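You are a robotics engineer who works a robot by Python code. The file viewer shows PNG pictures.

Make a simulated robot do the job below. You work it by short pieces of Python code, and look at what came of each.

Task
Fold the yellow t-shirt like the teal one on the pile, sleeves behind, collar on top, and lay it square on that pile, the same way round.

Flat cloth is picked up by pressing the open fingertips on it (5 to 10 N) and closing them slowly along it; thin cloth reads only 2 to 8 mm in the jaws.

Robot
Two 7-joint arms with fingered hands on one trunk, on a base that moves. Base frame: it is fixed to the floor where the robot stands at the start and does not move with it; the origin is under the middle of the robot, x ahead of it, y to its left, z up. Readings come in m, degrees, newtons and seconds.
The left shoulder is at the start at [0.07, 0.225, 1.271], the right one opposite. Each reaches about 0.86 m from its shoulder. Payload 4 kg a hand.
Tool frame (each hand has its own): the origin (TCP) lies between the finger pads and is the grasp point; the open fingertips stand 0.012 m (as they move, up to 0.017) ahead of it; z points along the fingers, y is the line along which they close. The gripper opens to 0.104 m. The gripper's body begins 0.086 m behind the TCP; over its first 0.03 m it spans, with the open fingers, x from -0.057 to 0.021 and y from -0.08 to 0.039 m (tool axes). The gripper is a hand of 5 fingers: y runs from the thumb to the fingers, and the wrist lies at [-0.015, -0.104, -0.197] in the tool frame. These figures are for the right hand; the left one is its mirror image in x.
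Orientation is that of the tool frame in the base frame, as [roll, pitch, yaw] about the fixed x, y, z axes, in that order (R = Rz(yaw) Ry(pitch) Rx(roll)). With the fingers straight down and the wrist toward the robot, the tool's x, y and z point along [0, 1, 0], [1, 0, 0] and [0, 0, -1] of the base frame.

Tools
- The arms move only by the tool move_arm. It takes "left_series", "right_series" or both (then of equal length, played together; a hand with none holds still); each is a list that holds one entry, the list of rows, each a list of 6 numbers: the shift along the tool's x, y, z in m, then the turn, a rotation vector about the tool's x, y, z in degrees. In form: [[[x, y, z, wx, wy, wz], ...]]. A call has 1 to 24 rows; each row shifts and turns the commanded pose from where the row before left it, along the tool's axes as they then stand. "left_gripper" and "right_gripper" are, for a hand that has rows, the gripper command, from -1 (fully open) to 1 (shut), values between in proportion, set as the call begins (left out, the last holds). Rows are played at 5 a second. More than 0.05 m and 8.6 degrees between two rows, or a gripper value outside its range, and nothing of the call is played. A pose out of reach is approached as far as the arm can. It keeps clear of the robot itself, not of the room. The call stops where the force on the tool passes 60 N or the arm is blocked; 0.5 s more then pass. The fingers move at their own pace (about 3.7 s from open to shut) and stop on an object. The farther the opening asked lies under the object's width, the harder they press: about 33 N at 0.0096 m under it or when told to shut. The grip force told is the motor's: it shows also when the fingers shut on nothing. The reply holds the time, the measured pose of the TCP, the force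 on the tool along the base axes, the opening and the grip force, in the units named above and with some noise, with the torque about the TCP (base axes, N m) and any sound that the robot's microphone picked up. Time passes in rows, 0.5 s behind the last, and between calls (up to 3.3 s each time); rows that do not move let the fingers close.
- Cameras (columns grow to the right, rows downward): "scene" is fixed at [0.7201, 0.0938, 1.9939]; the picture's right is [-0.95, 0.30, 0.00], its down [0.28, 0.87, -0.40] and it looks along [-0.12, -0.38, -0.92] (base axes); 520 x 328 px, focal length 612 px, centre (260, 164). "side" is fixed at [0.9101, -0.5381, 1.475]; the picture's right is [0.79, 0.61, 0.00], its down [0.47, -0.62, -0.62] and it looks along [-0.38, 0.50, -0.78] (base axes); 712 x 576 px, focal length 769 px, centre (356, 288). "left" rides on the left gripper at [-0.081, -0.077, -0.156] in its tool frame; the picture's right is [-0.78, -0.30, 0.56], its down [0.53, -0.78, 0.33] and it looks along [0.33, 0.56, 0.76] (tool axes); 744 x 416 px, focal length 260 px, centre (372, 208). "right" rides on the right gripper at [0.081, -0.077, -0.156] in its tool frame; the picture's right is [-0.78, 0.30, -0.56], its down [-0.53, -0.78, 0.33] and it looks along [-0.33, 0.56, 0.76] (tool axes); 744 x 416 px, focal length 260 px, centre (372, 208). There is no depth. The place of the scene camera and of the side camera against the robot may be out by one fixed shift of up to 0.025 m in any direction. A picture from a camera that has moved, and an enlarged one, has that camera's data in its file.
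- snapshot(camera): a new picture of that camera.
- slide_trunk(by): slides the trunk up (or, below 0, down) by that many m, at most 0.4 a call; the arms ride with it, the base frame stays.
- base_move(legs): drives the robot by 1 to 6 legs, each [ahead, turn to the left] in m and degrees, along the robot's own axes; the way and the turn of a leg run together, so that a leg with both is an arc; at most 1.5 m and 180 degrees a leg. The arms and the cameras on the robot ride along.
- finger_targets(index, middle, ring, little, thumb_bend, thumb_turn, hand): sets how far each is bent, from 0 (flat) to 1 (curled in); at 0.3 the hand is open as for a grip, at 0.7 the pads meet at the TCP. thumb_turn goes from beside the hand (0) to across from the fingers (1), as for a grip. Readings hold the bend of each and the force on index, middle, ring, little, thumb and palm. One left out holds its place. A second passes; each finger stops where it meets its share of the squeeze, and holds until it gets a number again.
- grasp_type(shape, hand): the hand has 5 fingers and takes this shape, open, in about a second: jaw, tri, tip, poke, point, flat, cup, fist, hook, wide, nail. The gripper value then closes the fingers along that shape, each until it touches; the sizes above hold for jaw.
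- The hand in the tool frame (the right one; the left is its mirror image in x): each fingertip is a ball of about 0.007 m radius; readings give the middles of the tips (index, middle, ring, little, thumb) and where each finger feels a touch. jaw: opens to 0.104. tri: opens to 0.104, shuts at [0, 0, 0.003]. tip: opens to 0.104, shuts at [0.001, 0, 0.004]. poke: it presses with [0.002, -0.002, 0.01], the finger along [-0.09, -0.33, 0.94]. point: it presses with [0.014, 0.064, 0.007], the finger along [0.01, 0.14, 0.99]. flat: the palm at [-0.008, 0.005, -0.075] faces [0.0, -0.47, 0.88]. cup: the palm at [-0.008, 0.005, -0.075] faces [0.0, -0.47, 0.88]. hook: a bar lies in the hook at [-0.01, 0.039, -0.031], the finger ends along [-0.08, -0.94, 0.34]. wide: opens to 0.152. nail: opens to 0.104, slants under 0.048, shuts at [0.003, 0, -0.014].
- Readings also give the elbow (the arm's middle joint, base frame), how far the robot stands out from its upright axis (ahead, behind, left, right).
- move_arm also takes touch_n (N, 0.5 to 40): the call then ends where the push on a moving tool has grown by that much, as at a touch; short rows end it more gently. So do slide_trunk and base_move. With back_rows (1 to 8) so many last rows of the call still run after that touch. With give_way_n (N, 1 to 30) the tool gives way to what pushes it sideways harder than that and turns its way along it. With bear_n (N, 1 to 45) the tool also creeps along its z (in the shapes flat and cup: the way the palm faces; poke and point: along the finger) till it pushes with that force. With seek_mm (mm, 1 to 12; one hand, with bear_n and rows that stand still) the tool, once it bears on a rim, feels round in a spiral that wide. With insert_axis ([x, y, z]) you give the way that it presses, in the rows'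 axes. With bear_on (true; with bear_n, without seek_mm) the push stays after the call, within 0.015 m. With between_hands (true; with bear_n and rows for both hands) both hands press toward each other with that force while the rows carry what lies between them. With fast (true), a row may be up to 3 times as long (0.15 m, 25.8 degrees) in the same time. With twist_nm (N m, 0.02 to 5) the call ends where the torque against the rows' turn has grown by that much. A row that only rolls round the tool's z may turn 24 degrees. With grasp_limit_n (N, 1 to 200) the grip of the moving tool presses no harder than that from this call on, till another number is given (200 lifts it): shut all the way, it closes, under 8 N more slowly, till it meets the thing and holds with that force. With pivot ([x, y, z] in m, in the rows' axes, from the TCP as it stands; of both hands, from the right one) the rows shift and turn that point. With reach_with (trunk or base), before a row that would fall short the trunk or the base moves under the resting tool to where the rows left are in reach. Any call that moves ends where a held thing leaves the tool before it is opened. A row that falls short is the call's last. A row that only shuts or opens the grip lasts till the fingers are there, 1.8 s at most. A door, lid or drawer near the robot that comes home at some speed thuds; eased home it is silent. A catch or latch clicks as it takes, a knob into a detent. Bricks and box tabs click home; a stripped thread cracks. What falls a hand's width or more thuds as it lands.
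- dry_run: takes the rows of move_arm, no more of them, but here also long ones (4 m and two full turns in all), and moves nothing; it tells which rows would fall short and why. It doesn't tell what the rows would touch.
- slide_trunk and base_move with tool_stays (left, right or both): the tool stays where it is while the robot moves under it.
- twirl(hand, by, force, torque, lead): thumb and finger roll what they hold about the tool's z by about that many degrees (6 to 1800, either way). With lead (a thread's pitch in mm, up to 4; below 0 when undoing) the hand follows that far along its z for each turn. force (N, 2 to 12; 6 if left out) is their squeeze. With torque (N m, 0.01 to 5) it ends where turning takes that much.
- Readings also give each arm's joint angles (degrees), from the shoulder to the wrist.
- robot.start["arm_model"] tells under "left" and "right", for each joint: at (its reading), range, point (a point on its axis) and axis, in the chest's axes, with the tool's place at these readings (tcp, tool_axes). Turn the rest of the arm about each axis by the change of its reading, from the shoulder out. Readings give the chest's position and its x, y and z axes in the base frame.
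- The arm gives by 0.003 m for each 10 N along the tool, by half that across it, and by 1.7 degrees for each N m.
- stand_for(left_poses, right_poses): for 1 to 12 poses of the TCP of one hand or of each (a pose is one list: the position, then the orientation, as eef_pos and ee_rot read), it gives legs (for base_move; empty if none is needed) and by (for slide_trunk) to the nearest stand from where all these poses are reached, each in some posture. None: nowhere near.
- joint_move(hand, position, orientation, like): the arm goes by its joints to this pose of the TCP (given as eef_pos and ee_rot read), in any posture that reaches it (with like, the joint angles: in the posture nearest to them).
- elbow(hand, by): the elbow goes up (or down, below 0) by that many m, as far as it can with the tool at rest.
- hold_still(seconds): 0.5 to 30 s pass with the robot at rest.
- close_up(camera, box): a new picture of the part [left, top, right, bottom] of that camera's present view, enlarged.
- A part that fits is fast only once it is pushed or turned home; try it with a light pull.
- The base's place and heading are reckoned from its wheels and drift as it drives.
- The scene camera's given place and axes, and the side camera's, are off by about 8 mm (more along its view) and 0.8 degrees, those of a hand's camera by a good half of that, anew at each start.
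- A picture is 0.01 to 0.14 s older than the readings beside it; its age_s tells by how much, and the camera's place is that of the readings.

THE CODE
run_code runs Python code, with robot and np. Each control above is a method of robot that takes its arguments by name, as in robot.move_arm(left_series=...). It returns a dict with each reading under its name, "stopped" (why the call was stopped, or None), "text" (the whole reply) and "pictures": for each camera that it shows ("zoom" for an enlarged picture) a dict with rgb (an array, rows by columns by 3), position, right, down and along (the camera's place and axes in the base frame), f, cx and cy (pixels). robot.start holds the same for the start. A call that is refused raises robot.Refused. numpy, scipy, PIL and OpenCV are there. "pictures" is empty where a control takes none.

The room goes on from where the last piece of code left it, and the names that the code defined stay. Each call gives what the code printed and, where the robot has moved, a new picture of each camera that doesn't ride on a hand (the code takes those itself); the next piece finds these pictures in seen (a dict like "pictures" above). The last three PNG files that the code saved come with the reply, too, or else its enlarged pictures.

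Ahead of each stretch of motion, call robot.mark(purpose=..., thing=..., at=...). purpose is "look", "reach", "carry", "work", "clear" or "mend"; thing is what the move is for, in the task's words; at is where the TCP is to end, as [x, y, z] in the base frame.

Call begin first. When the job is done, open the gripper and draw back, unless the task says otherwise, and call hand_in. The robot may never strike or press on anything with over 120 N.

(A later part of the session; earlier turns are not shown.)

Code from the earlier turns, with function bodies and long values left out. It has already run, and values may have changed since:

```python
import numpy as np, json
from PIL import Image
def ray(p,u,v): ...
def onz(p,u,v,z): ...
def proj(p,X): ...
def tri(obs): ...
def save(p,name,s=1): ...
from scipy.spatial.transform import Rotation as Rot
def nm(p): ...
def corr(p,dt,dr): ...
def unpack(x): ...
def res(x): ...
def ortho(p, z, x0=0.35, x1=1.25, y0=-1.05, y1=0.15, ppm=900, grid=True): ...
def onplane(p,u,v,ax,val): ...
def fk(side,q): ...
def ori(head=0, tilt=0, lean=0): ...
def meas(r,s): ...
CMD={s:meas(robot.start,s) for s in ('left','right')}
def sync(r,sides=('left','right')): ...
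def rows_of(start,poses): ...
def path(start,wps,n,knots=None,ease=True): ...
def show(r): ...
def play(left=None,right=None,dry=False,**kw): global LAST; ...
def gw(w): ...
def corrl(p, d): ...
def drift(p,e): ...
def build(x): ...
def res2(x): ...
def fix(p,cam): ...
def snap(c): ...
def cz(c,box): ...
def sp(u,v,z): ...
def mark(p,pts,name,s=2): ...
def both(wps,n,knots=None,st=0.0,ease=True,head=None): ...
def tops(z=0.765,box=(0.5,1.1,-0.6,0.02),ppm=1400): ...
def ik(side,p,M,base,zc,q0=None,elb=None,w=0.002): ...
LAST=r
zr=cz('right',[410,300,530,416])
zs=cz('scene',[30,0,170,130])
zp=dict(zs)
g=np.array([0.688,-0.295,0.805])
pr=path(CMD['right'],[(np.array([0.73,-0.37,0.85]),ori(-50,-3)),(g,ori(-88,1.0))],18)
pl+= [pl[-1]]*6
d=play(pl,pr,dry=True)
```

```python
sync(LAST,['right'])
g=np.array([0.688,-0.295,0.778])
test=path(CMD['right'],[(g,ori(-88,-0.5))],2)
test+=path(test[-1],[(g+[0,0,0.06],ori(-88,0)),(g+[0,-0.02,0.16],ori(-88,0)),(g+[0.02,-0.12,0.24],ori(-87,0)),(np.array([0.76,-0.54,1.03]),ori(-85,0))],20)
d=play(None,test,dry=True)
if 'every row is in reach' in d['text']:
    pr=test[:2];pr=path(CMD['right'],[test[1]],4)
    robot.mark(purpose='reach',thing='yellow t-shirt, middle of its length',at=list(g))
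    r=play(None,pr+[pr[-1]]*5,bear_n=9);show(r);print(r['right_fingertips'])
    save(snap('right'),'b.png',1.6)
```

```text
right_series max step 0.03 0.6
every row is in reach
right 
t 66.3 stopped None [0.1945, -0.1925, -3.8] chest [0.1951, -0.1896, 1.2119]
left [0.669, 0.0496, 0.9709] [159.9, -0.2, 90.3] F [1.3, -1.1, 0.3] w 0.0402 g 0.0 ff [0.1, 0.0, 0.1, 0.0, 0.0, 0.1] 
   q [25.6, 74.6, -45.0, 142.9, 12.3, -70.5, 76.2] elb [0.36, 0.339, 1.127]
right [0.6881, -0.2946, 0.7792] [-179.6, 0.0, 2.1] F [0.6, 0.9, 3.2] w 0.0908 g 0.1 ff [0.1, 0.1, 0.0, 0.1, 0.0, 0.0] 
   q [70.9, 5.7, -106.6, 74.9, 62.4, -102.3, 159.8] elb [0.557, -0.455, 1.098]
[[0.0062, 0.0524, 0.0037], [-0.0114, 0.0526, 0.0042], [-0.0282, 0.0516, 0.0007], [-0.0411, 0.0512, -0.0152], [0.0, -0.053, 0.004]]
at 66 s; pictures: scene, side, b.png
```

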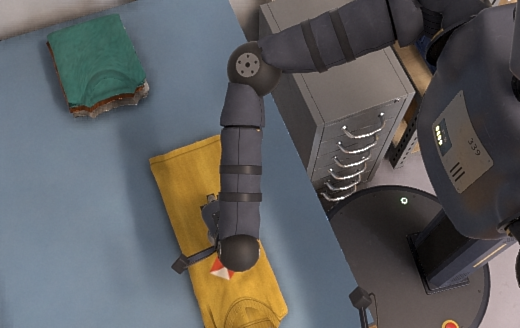

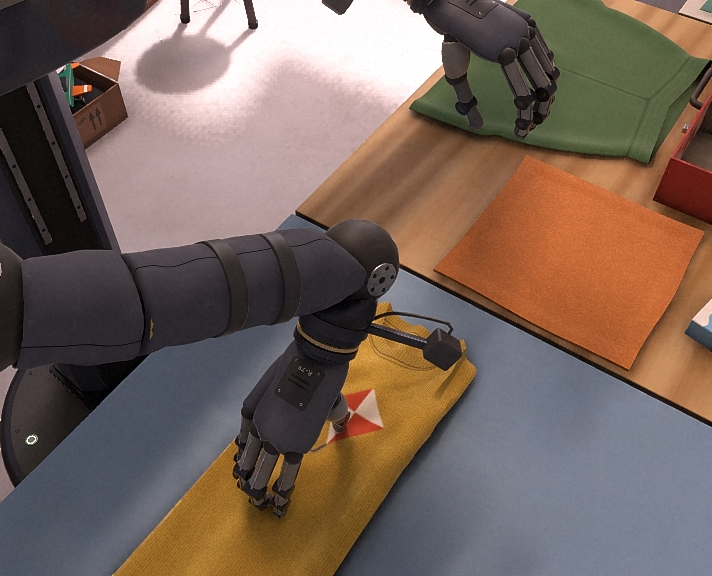

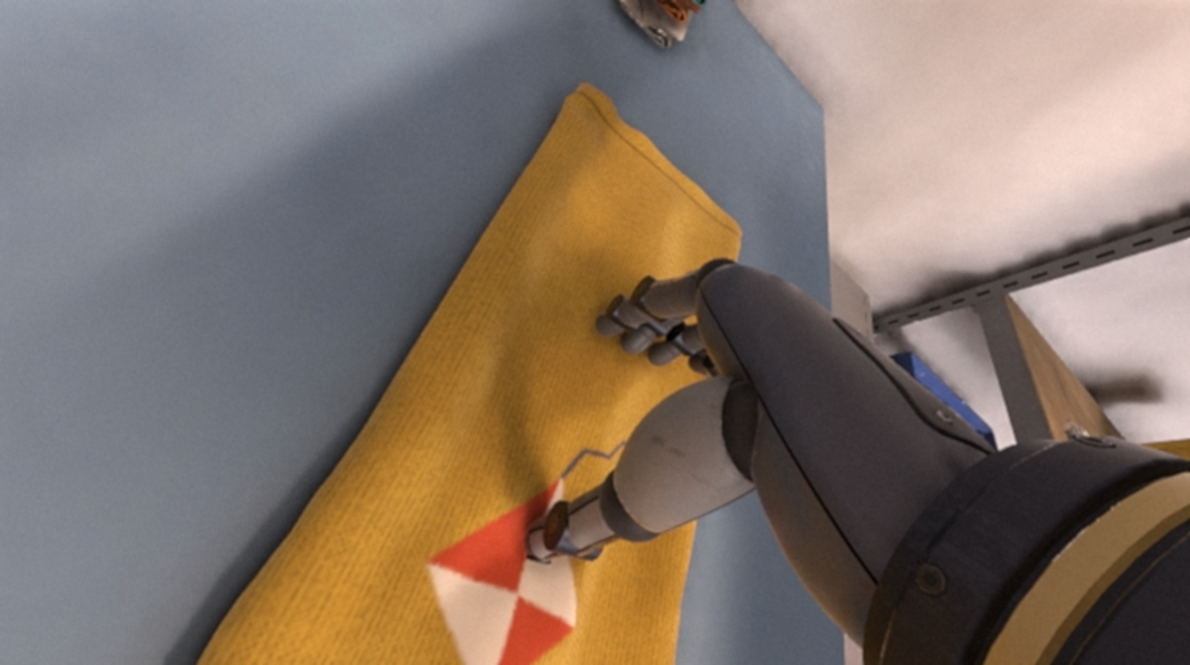

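```python
pr=path(CMD['right'],[(np.array([0.688,-0.295,0.773]),ori(-88,-1.8))],3)
r=play(None,pr+[pr[-1]]*5,bear_n=10);show(r);print(r['right_fingertips'])
save(cz('right',[250,130,500,400]),'b.png',1.6);save(cz('side',[190,360,430,576]),'a.png',1.5)
```

```text
t 69.2 stopped None [0.1945, -0.1925, -3.8] chest [0.1942, -0.1893, 1.2119]
left [0.6682, 0.0499, 0.9712] [159.8, -0.2, 90.3] F [1.6, -0.7, 0.6] w 0.0402 g 0.1 ff [0.0, 0.0, 0.0, 0.0, 0.1, 0.0] 
   q [25.6, 74.6, -45.0, 142.9, 12.2, -70.5, 76.2] elb [0.36, 0.339, 1.127]
right [0.6885, -0.2955, 0.776] [-178.3, 0.0, 2.0] F [0.9, 1.1, 10.9] w 0.091 g 4.4 ff [0.1, 0.0, 0.0, 0.1, 0.0, 0.1] 
   q [70.5, 6.6, -106.1, 75.2, 62.1, -101.1, 159.4] elb [0.556, -0.46, 1.097]
[[0.0058, 0.0486, 0.0058], [-0.011, 0.0486, 0.003], [-0.0274, 0.0456, 0.0002], [-0.0418, 0.0482, -0.0139], [0.0002, -0.0508, 0.0034]]
at 69 s; pictures: scene, side, b.png, a.png
```

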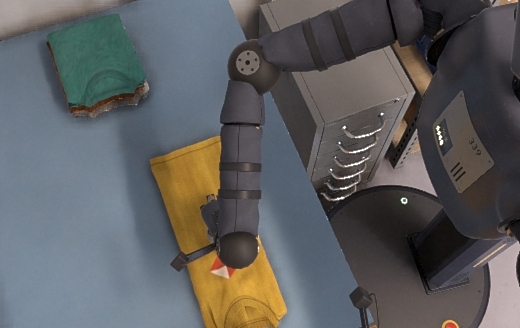

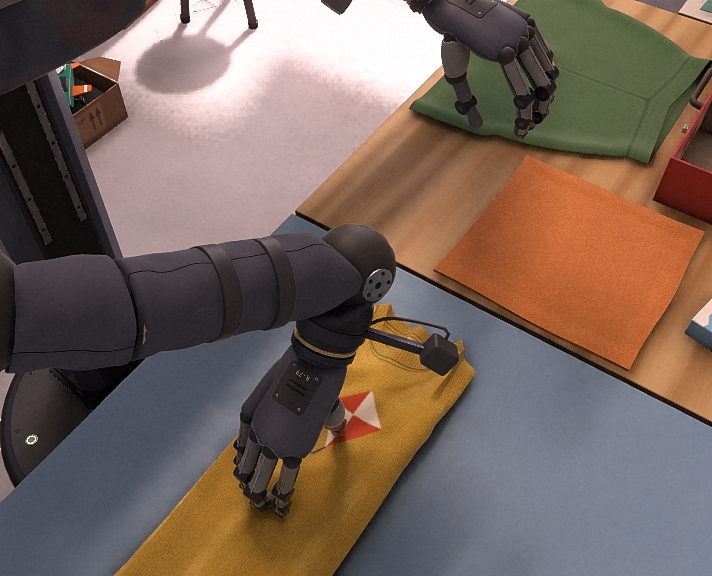

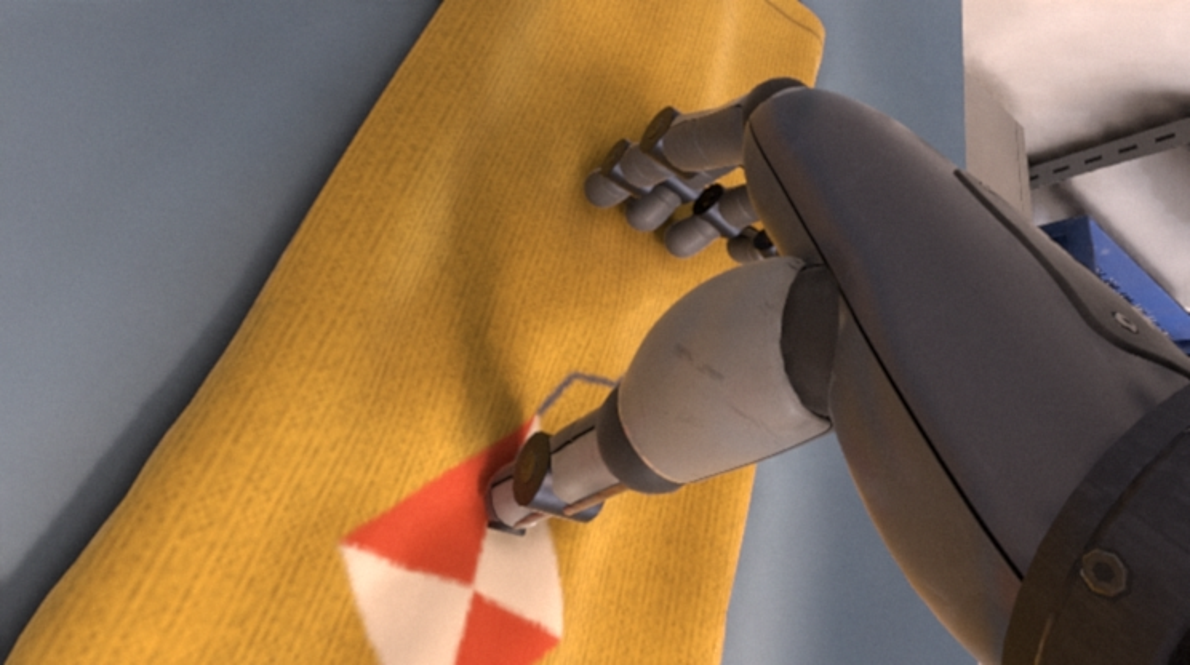

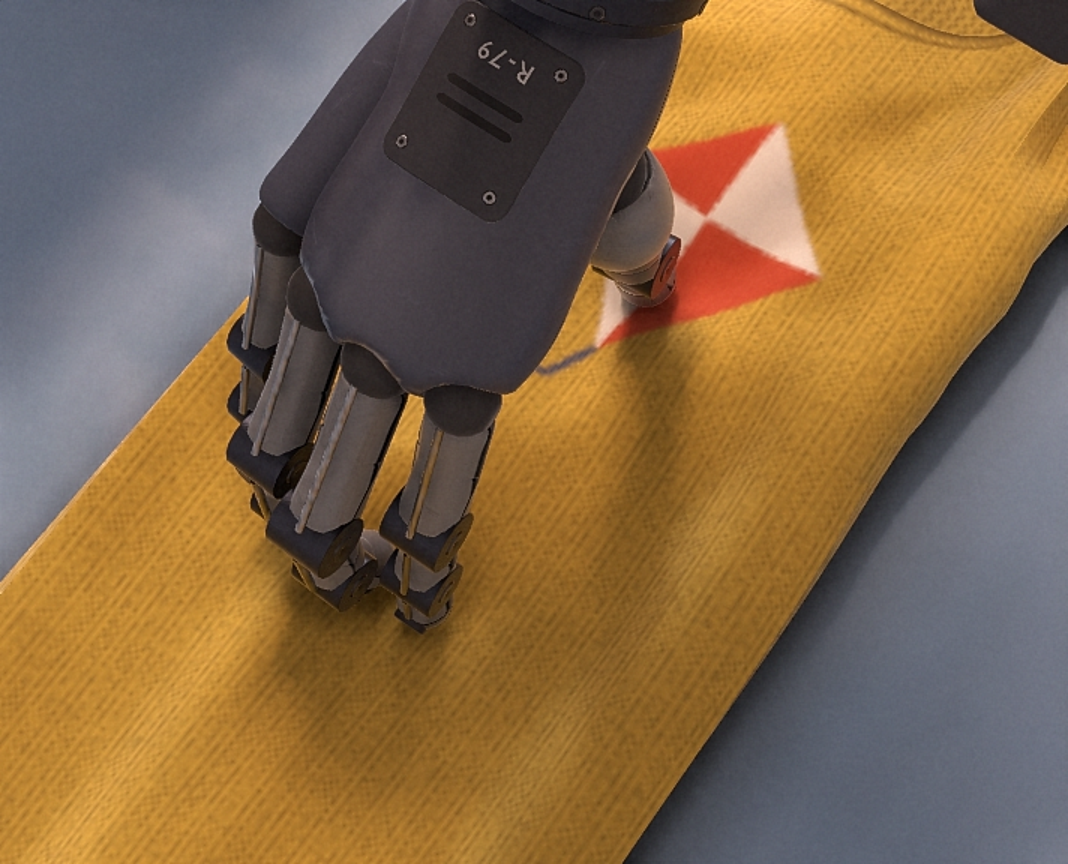

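```python
robot.mark(purpose='work',thing='yellow t-shirt, pinch across the middle',at=list(CMD['right'][0]))
r=play(None,[CMD['right']]*14,bear_n=9,right_gripper=1);show(r);print(r['right_fingertips'])
save(snap('right'),'b.png',1.6);save(cz('side',[150,300,500,576]),'a.png',1.5);tops(0.77)
```

```text
t 72.8 stopped None [0.1945, -0.1925, -3.8] chest [0.1942, -0.1896, 1.2119]
left [0.6682, 0.0497, 0.9713] [159.8, -0.2, 90.3] F [1.7, -0.6, 1.1] w 0.0402 g 0.1 ff [0.0, 0.1, 0.1, 0.1, 0.0, 0.1] 
   q [25.6, 74.6, -45.0, 142.9, 12.3, -70.5, 76.2] elb [0.36, 0.339, 1.127]
right [0.6882, -0.2964, 0.7756] [-178.6, 0.0, 2.1] F [1.2, -0.2, 8.4] w 0.0108 g 32.9 ff [0.1, 0.0, 0.0, 0.1, 0.0, 0.0] 
   q [70.4, 6.5, -106.2, 75.0, 61.9, -101.4, 159.3] elb [0.556, -0.46, 1.096]
[[0.0051, 0.0145, 0.0051], [-0.0095, 0.0147, 0.0048], [-0.0272, 0.01, 0.0022], [-0.0426, 0.0075, -0.0125], [0.004, -0.0025, -0.0012]]
at 74 s; pictures: scene, side, b.png, a.png, c.png
```

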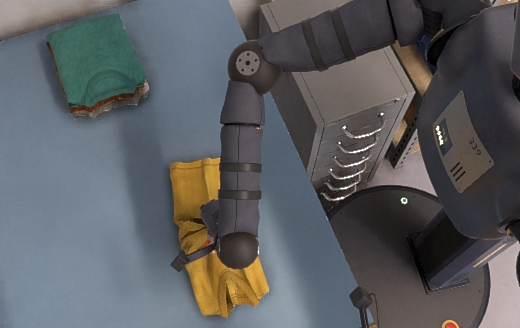

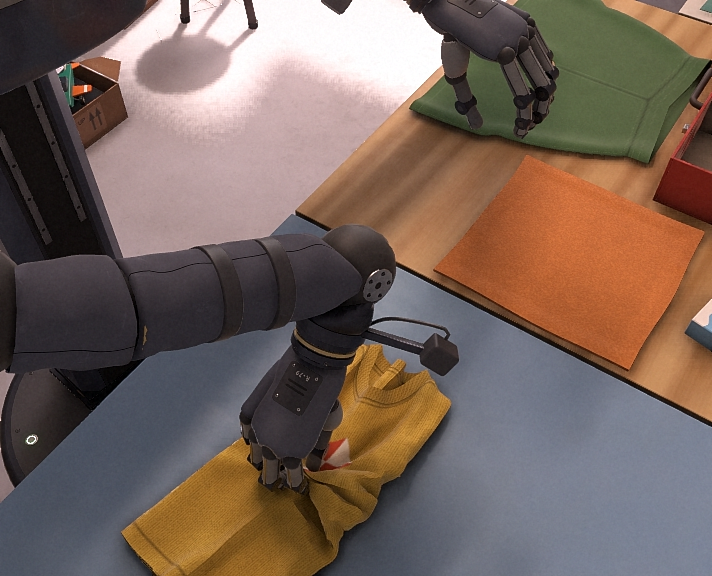

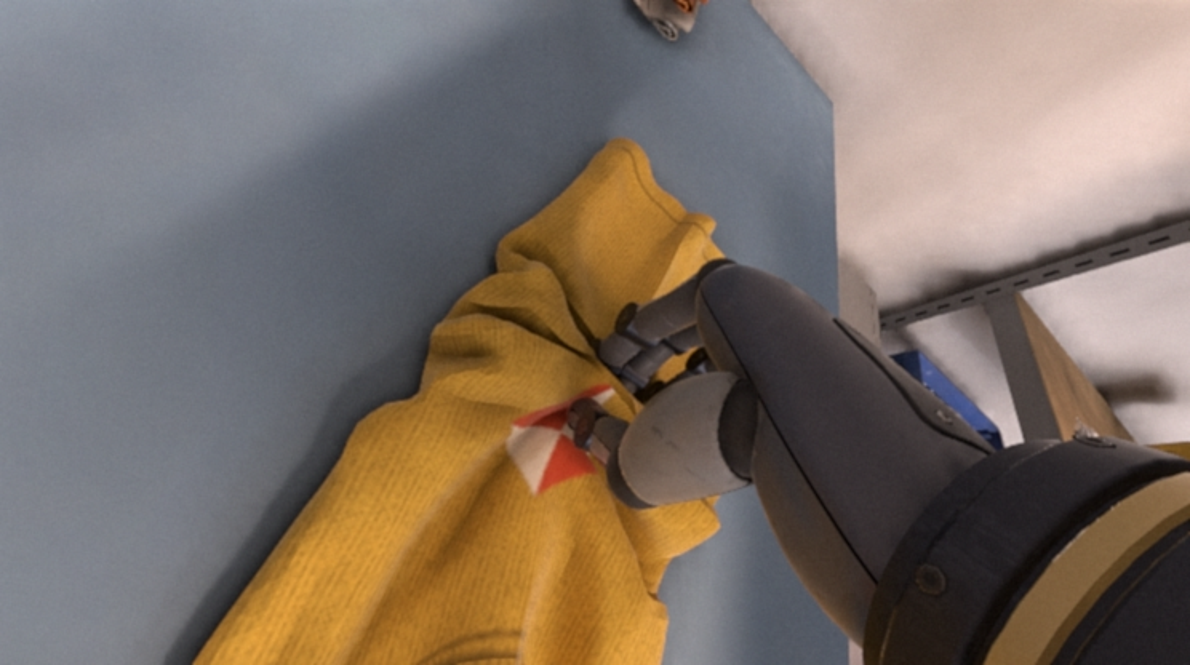

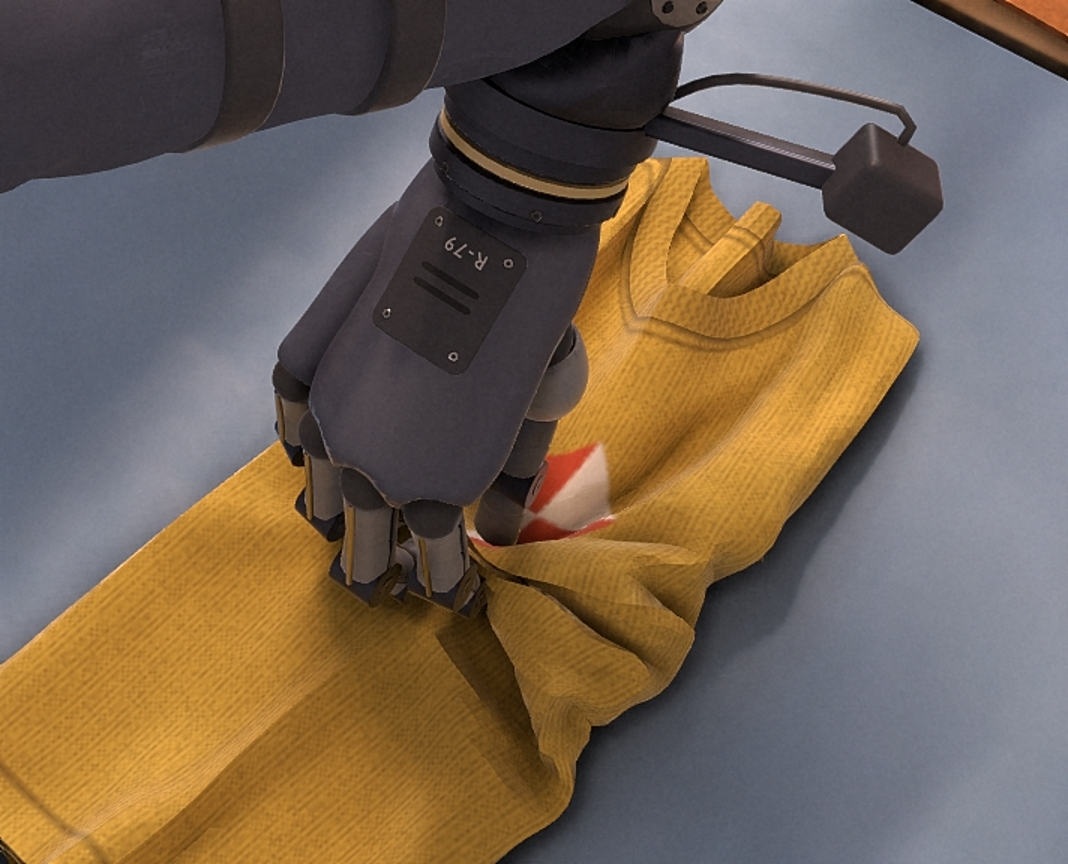

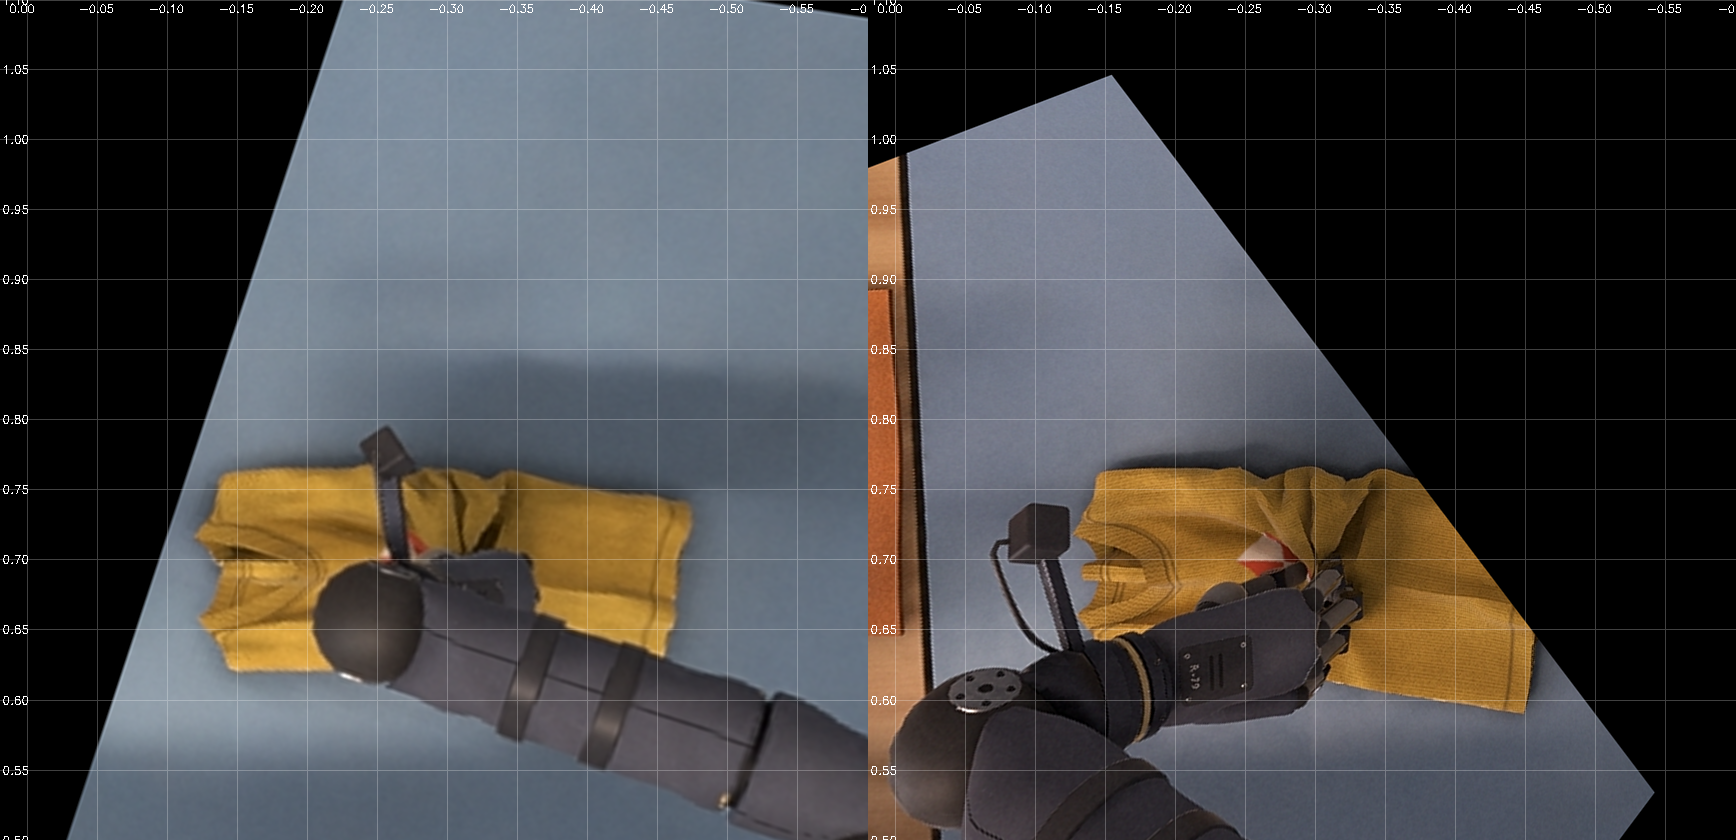

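```python
G3=CMD['right'][0].copy()
pr=path(CMD['right'],[(G3+[0,0,0.10],ori(-88,0))],9)
robot.mark(purpose='carry',thing='yellow t-shirt, lifted by its middle',at=list(pr[-1][0]))
r=play(None,pr);show(r);sync(r,['right'])
save(snap('right'),'b.png',1.6);save(cz('side',[150,250,500,576]),'a.png',1.5);save(cz('scene',[130,150,320,328]),'c.png',2.2)
```

```text
t 76.3 stopped None [0.1945, -0.1925, -3.8] chest [0.1953, -0.1892, 1.2112]
left [0.6691, 0.05, 0.9708] [159.9, -0.2, 90.3] F [1.6, 0.3, 0.5] w 0.0402 g 0.0 ff [0.0, 0.0, 0.1, 0.0, 0.0, 0.1] 
   q [25.7, 74.6, -44.9, 142.9, 12.5, -70.6, 76.1] elb [0.36, 0.339, 1.126]
right [0.6881, -0.2959, 0.8718] [-179.7, 0.3, 1.9] F [-0.2, 0.8, -0.8] w 0.007 g 33.3 ff [0.1, 0.0, 0.0, 0.1, 0.0, 0.0] 
   q [80.2, 9.1, -102.4, 85.0, 70.2, -110.4, 161.3] elb [0.569, -0.476, 1.151]
at 78 s; pictures: scene, side, b.png, a.png, c.png
```

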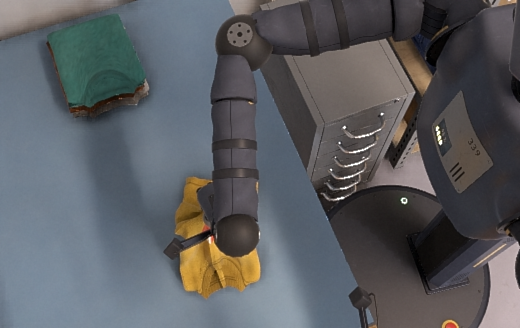

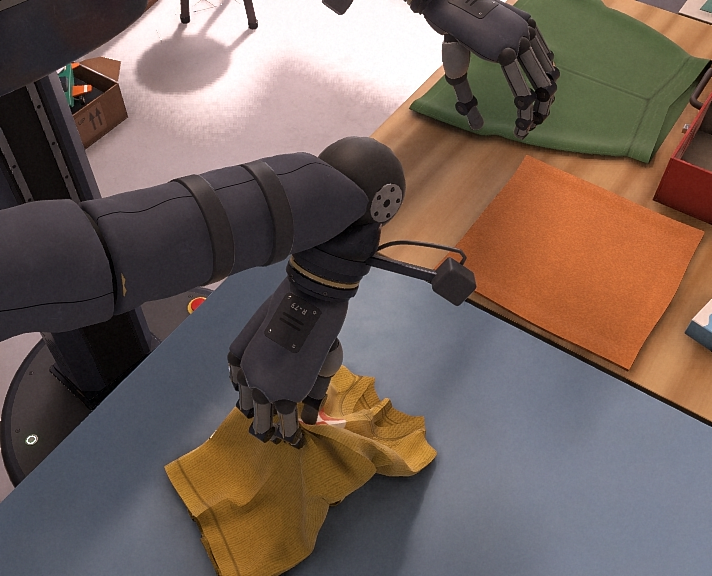

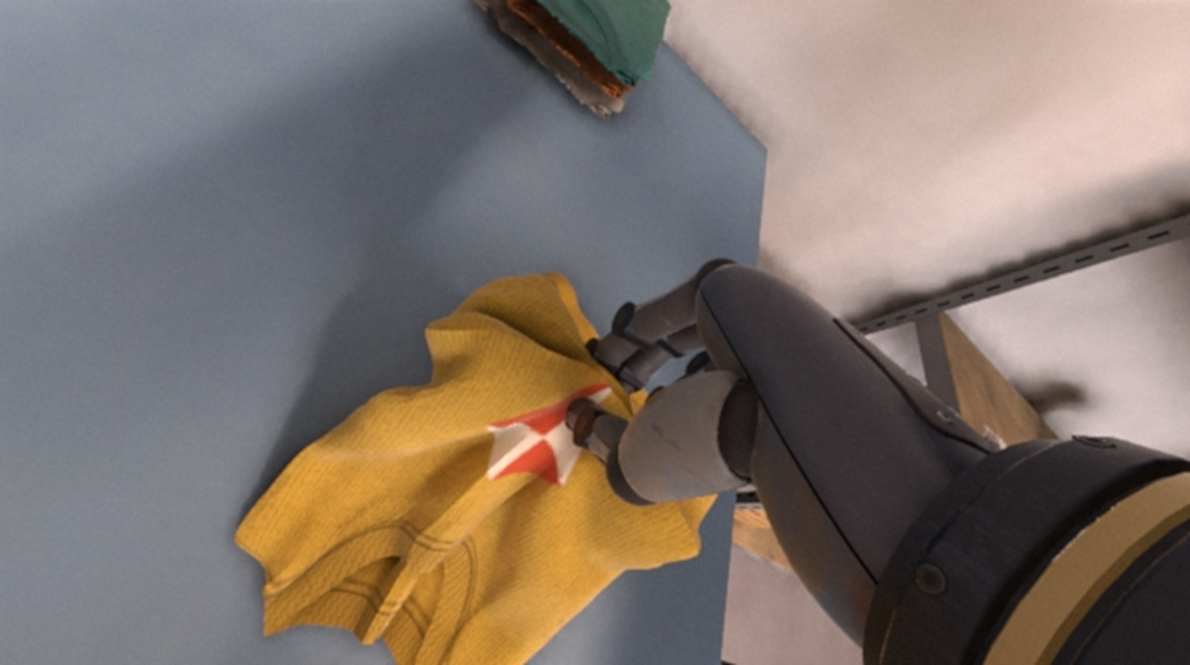

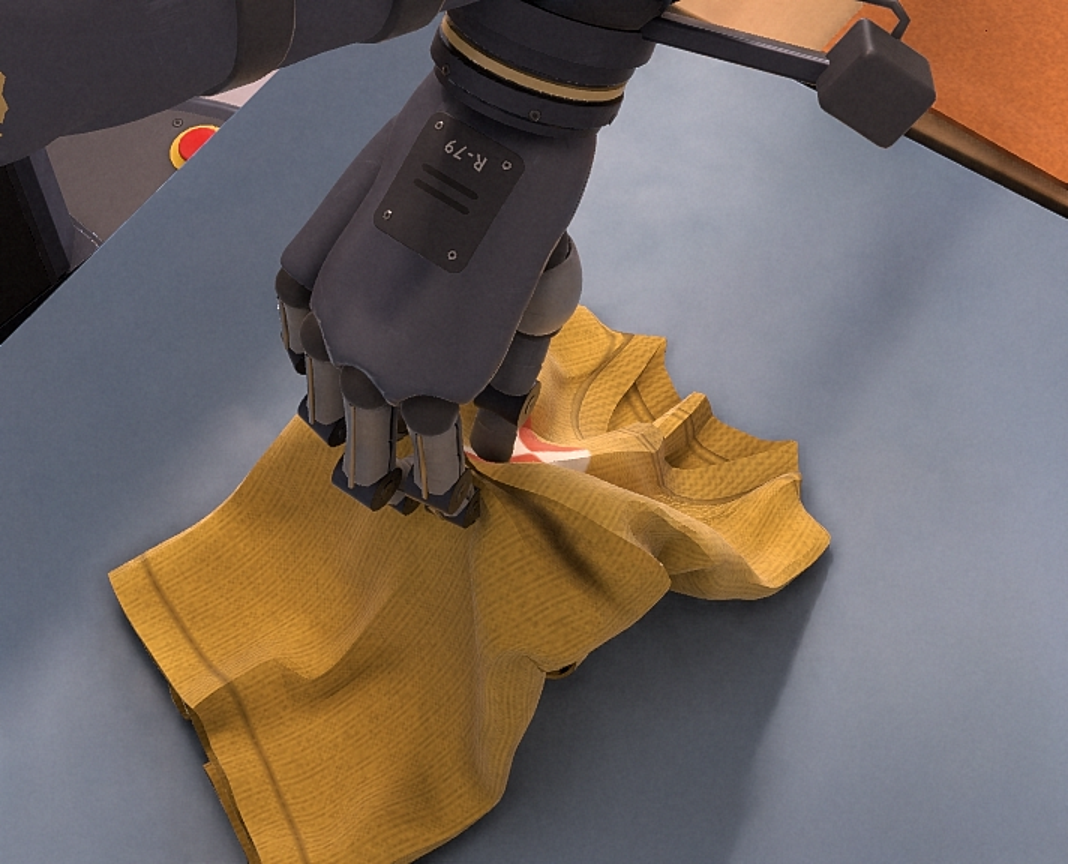

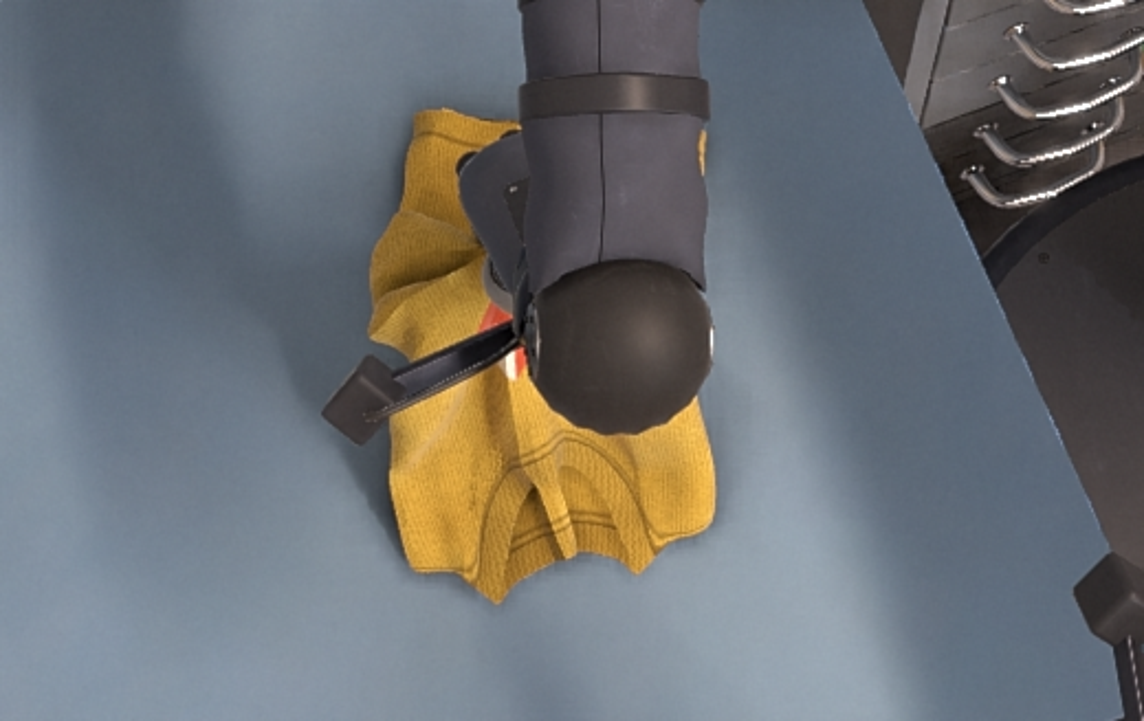

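```python
pr=path(CMD['right'],[(np.array([0.690,-0.300,0.93]),ori(-88,0)),(np.array([0.70,-0.325,1.00]),ori(-88,0))],11)
d=play(None,pr,dry=True)
if 'every row is in reach' in d['text']:
    robot.mark(purpose='carry',thing='yellow t-shirt, lifted by its middle',at=list(pr[-1][0]))
    r=play(None,pr);show(r)
    save(snap('right'),'b.png',1.6);save(cz('side',[120,200,500,576]),'a.png',1.5);save(cz('scene',[130,130,320,308]),'c.png',2.2)
```

```text
right_series max step 0.015 0.1
every row is in reach
right 
t 81.7 stopped None [0.1945, -0.1925, -3.8] chest [0.1952, -0.1896, 1.2115]
left [0.669, 0.0496, 0.9708] [159.9, -0.2, 90.3] F [1.2, -0.1, 1.1] w 0.0402 g 0.1 ff [0.1, 0.0, 0.0, 0.0, 0.0, 0.0] 
   q [25.6, 74.6, -44.9, 142.9, 12.4, -70.5, 76.2] elb [0.36, 0.339, 1.127]
right [0.6997, -0.3252, 1.0] [-179.7, -0.2, 2.0] F [-0.9, 1.2, 1.3] w 0.007 g 32.9 ff [0.1, 0.0, 0.0, 0.1, 0.0, 0.1] 
   q [105.4, 12.2, -112.0, 91.7, 91.7, -105.7, 158.4] elb [0.561, -0.494, 1.291]
at 83 s; pictures: scene, side, b.png, a.png, c.png
```

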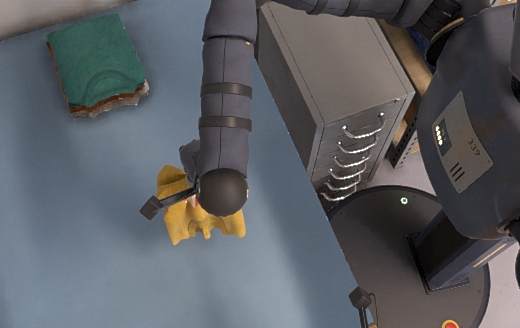

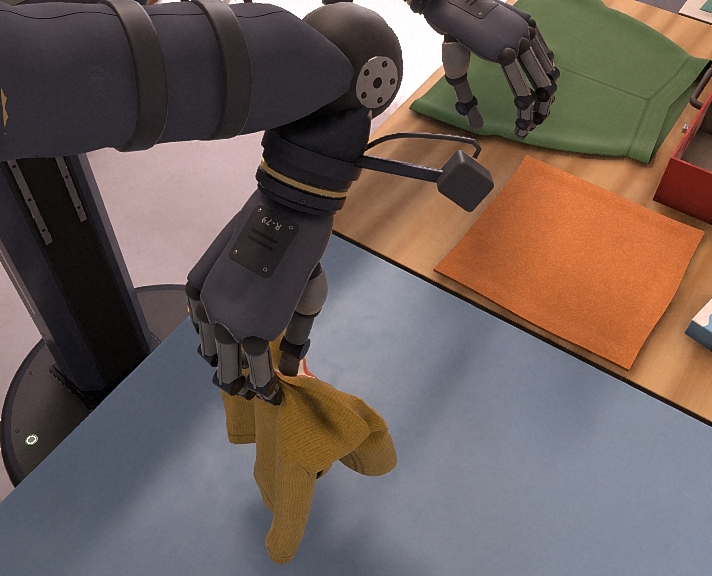

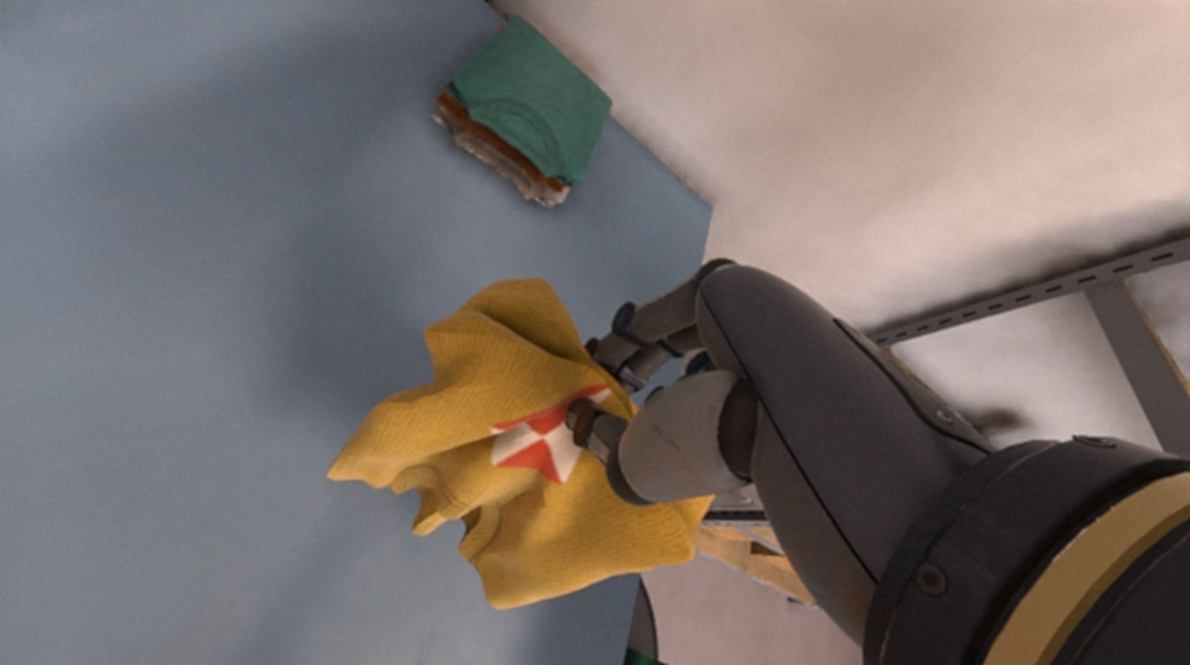

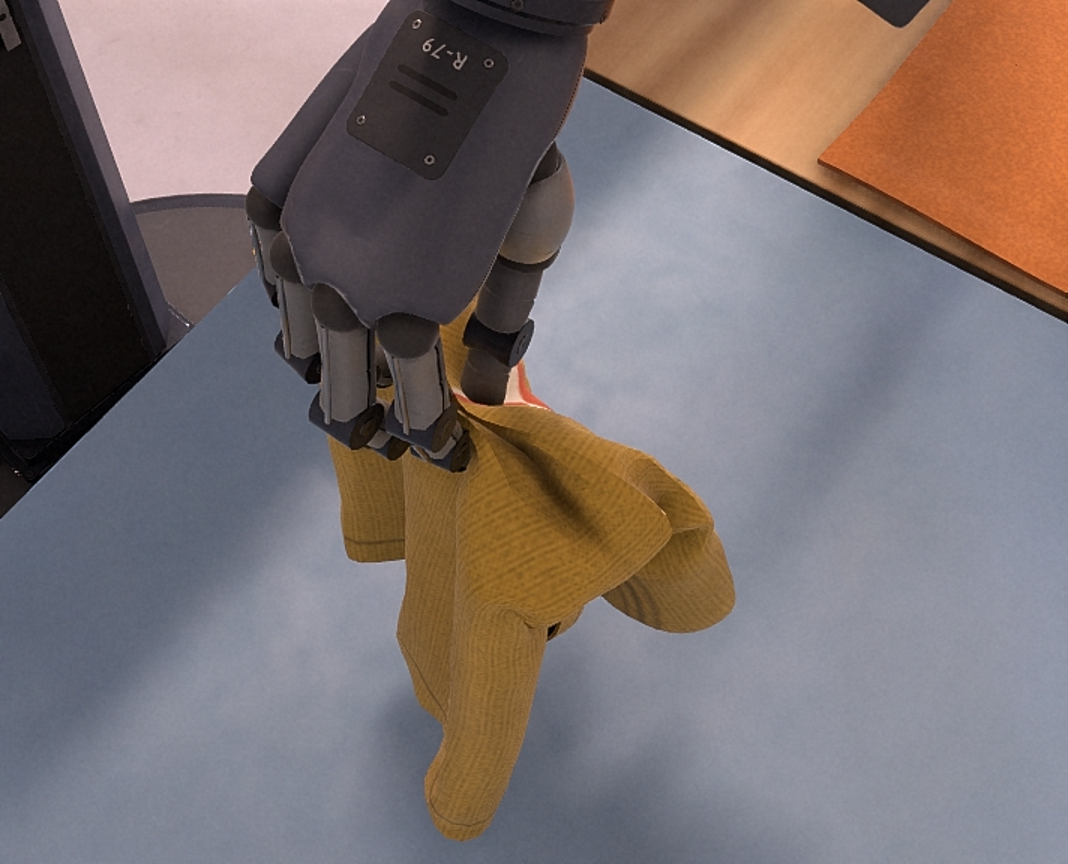

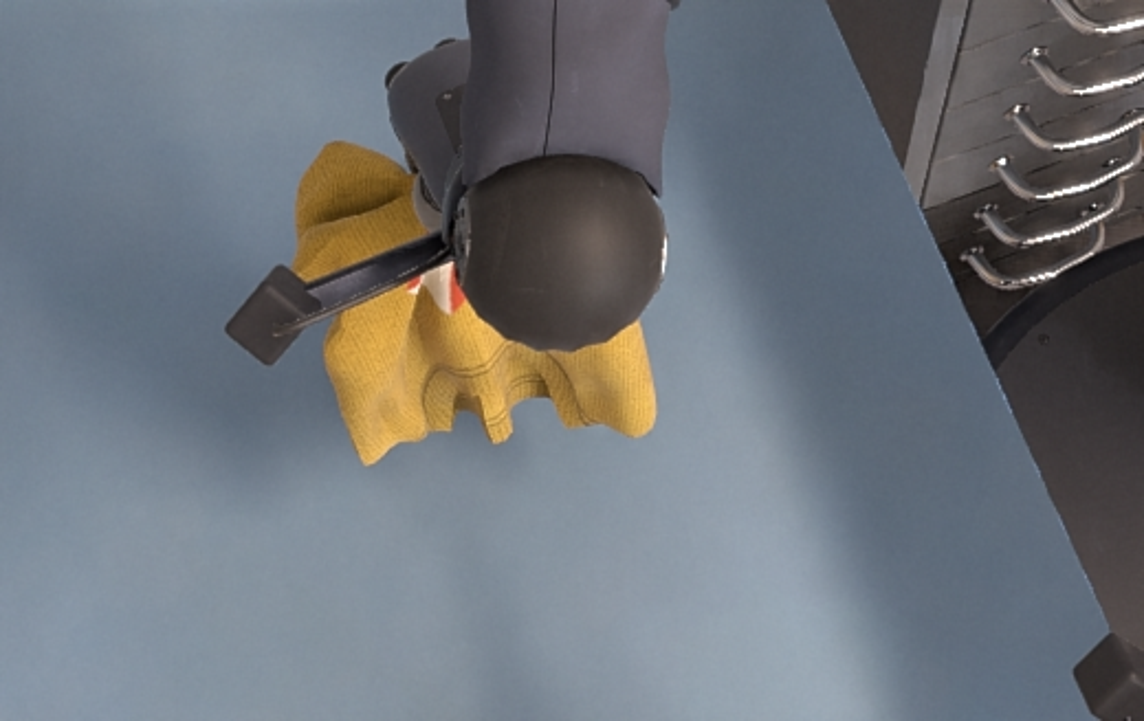

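```python
zd=cz('side',[200,340,440,576]);save(zd,'a.png',1.6)
zs2=cz('scene',[150,150,260,250]);save(zs2,'b.png',2)
zr2=cz('right',[190,160,470,400]);save(zr2,'c.png',1.6)
Ls=snap('left');print(proj(Ls,[0.7,-0.325,0.85]),proj(Ls,[0.77,-0.3,0.8]))
```

```text
[978.89520523  17.77823279] [763.12372329  86.49814447]
at 84 s; pictures: a.png, b.png, c.png
```

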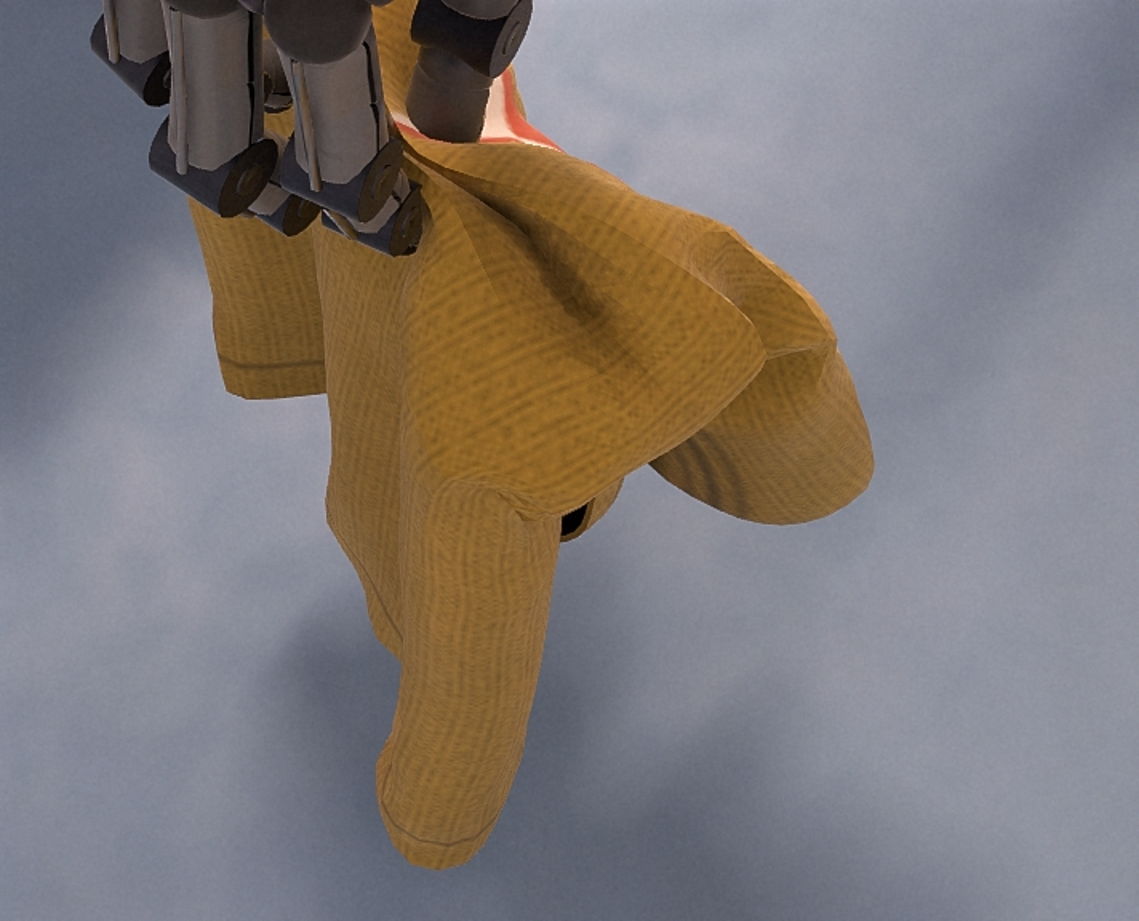

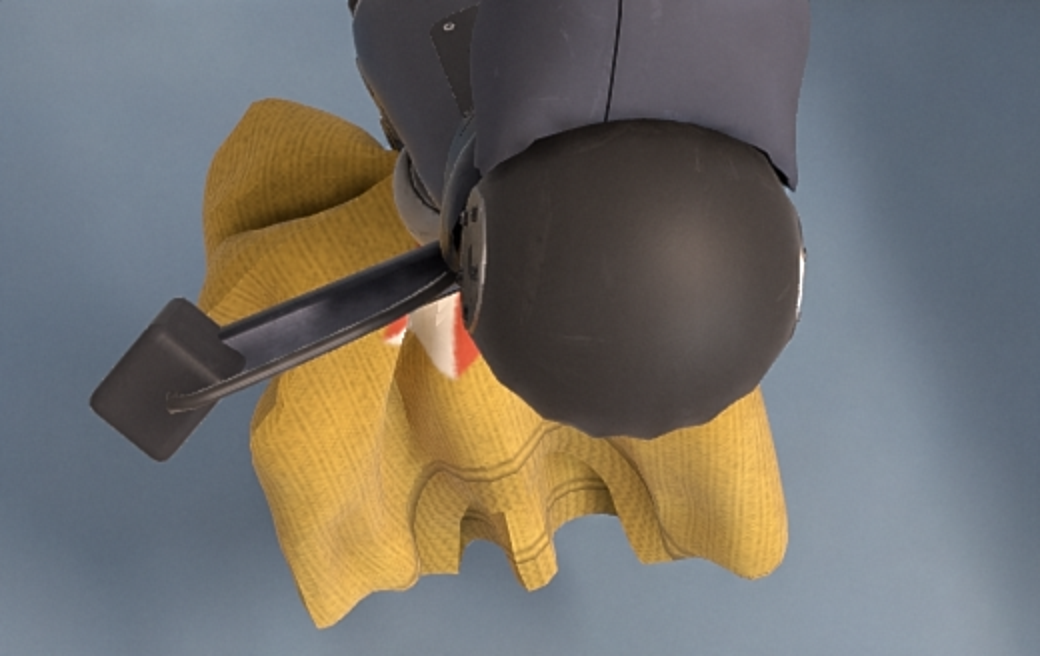

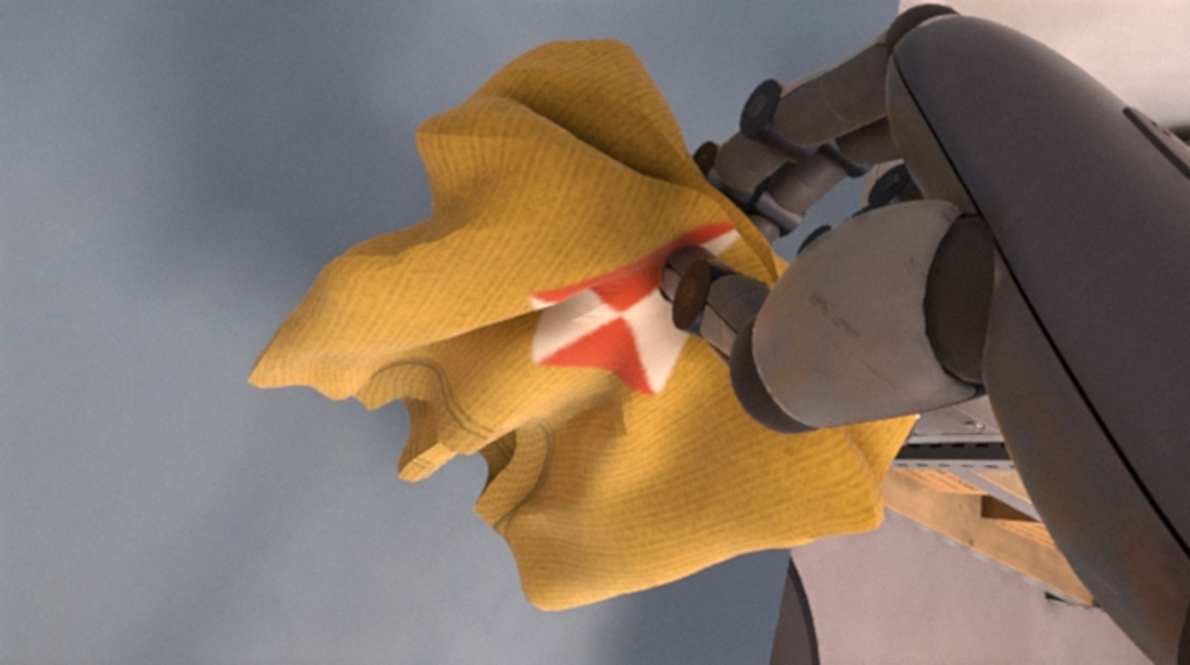

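```python
T=np.array(LAST['right_eef_pos'])
def tr(n,o):
    X,e=tri(o);print(n,(X-T).round(3),np.abs(e).max())
tr('far shoulder',[(zs2,320/2,627/2),(zr2,250/1.6,380/1.6)])
tr('near shoulder',[(zs2,760/2,577/2),(zr2,540/1.6,607/1.6)])
tr('back collar',[(zs2,535/2,588/2),(zr2,405/1.6,478/1.6)])
tr('far ridge',[(zs2,205/2,268/2),(zr2,418/1.6,132/1.6),(zd,762/1.6,355/1.6)])
tr('far ridge hem side',[(zs2,255/2,102/2),(zr2,612/1.6,42/1.6),(zd,445/1.6,487/1.6)])
for n,u,v in [('hem far',438,866),('hem near',232,397),('hem mid',330,522),('hem mid2',385,650)]:
    print(n,[(onz(zd,u/1.6,v/1.6,z)-T).round(3) for z in (0.80,0.82,0.84)])
Rr=snap('right');zr3=cz('right',[260,0,400,140]);save(zr3,'a.png',1.6)
Image.fromarray(np.hstack([ortho(zr3,0.808,0.68,0.98,-0.96,-0.60,2000),ortho(cz('scene',[30,0,170,130]),0.808,0.68,0.98,-0.96,-0.60,2000)])).save('b.png')
```

```text
far shoulder [ 0.077  0.054 -0.162] 3.4
near shoulder [-0.053  0.083 -0.148] 1.5
back collar [ 0.012  0.061 -0.165] 0.7
far ridge [ 0.078  0.003 -0.008] 13.8
far ridge hem side [ 0.051 -0.048 -0.012] 5.3
hem far [array([ 0.04 , -0.058, -0.2  ]), array([ 0.046, -0.062, -0.18 ]), array([ 0.051, -0.067, -0.16 ])]
hem near [array([-0.076, -0.   , -0.2  ]), array([-0.067, -0.006, -0.18 ]), array([-0.058, -0.013, -0.16 ])]
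hem mid [array([-0.034, -0.011, -0.2  ]), array([-0.026, -0.016, -0.18 ]), array([-0.019, -0.022, -0.16 ])]
hem mid2 [array([-0.002, -0.027, -0.2  ]), array([ 0.004, -0.032, -0.18 ]), array([ 0.011, -0.038, -0.16 ])]
at 84 s; pictures: a.png, b.png
```

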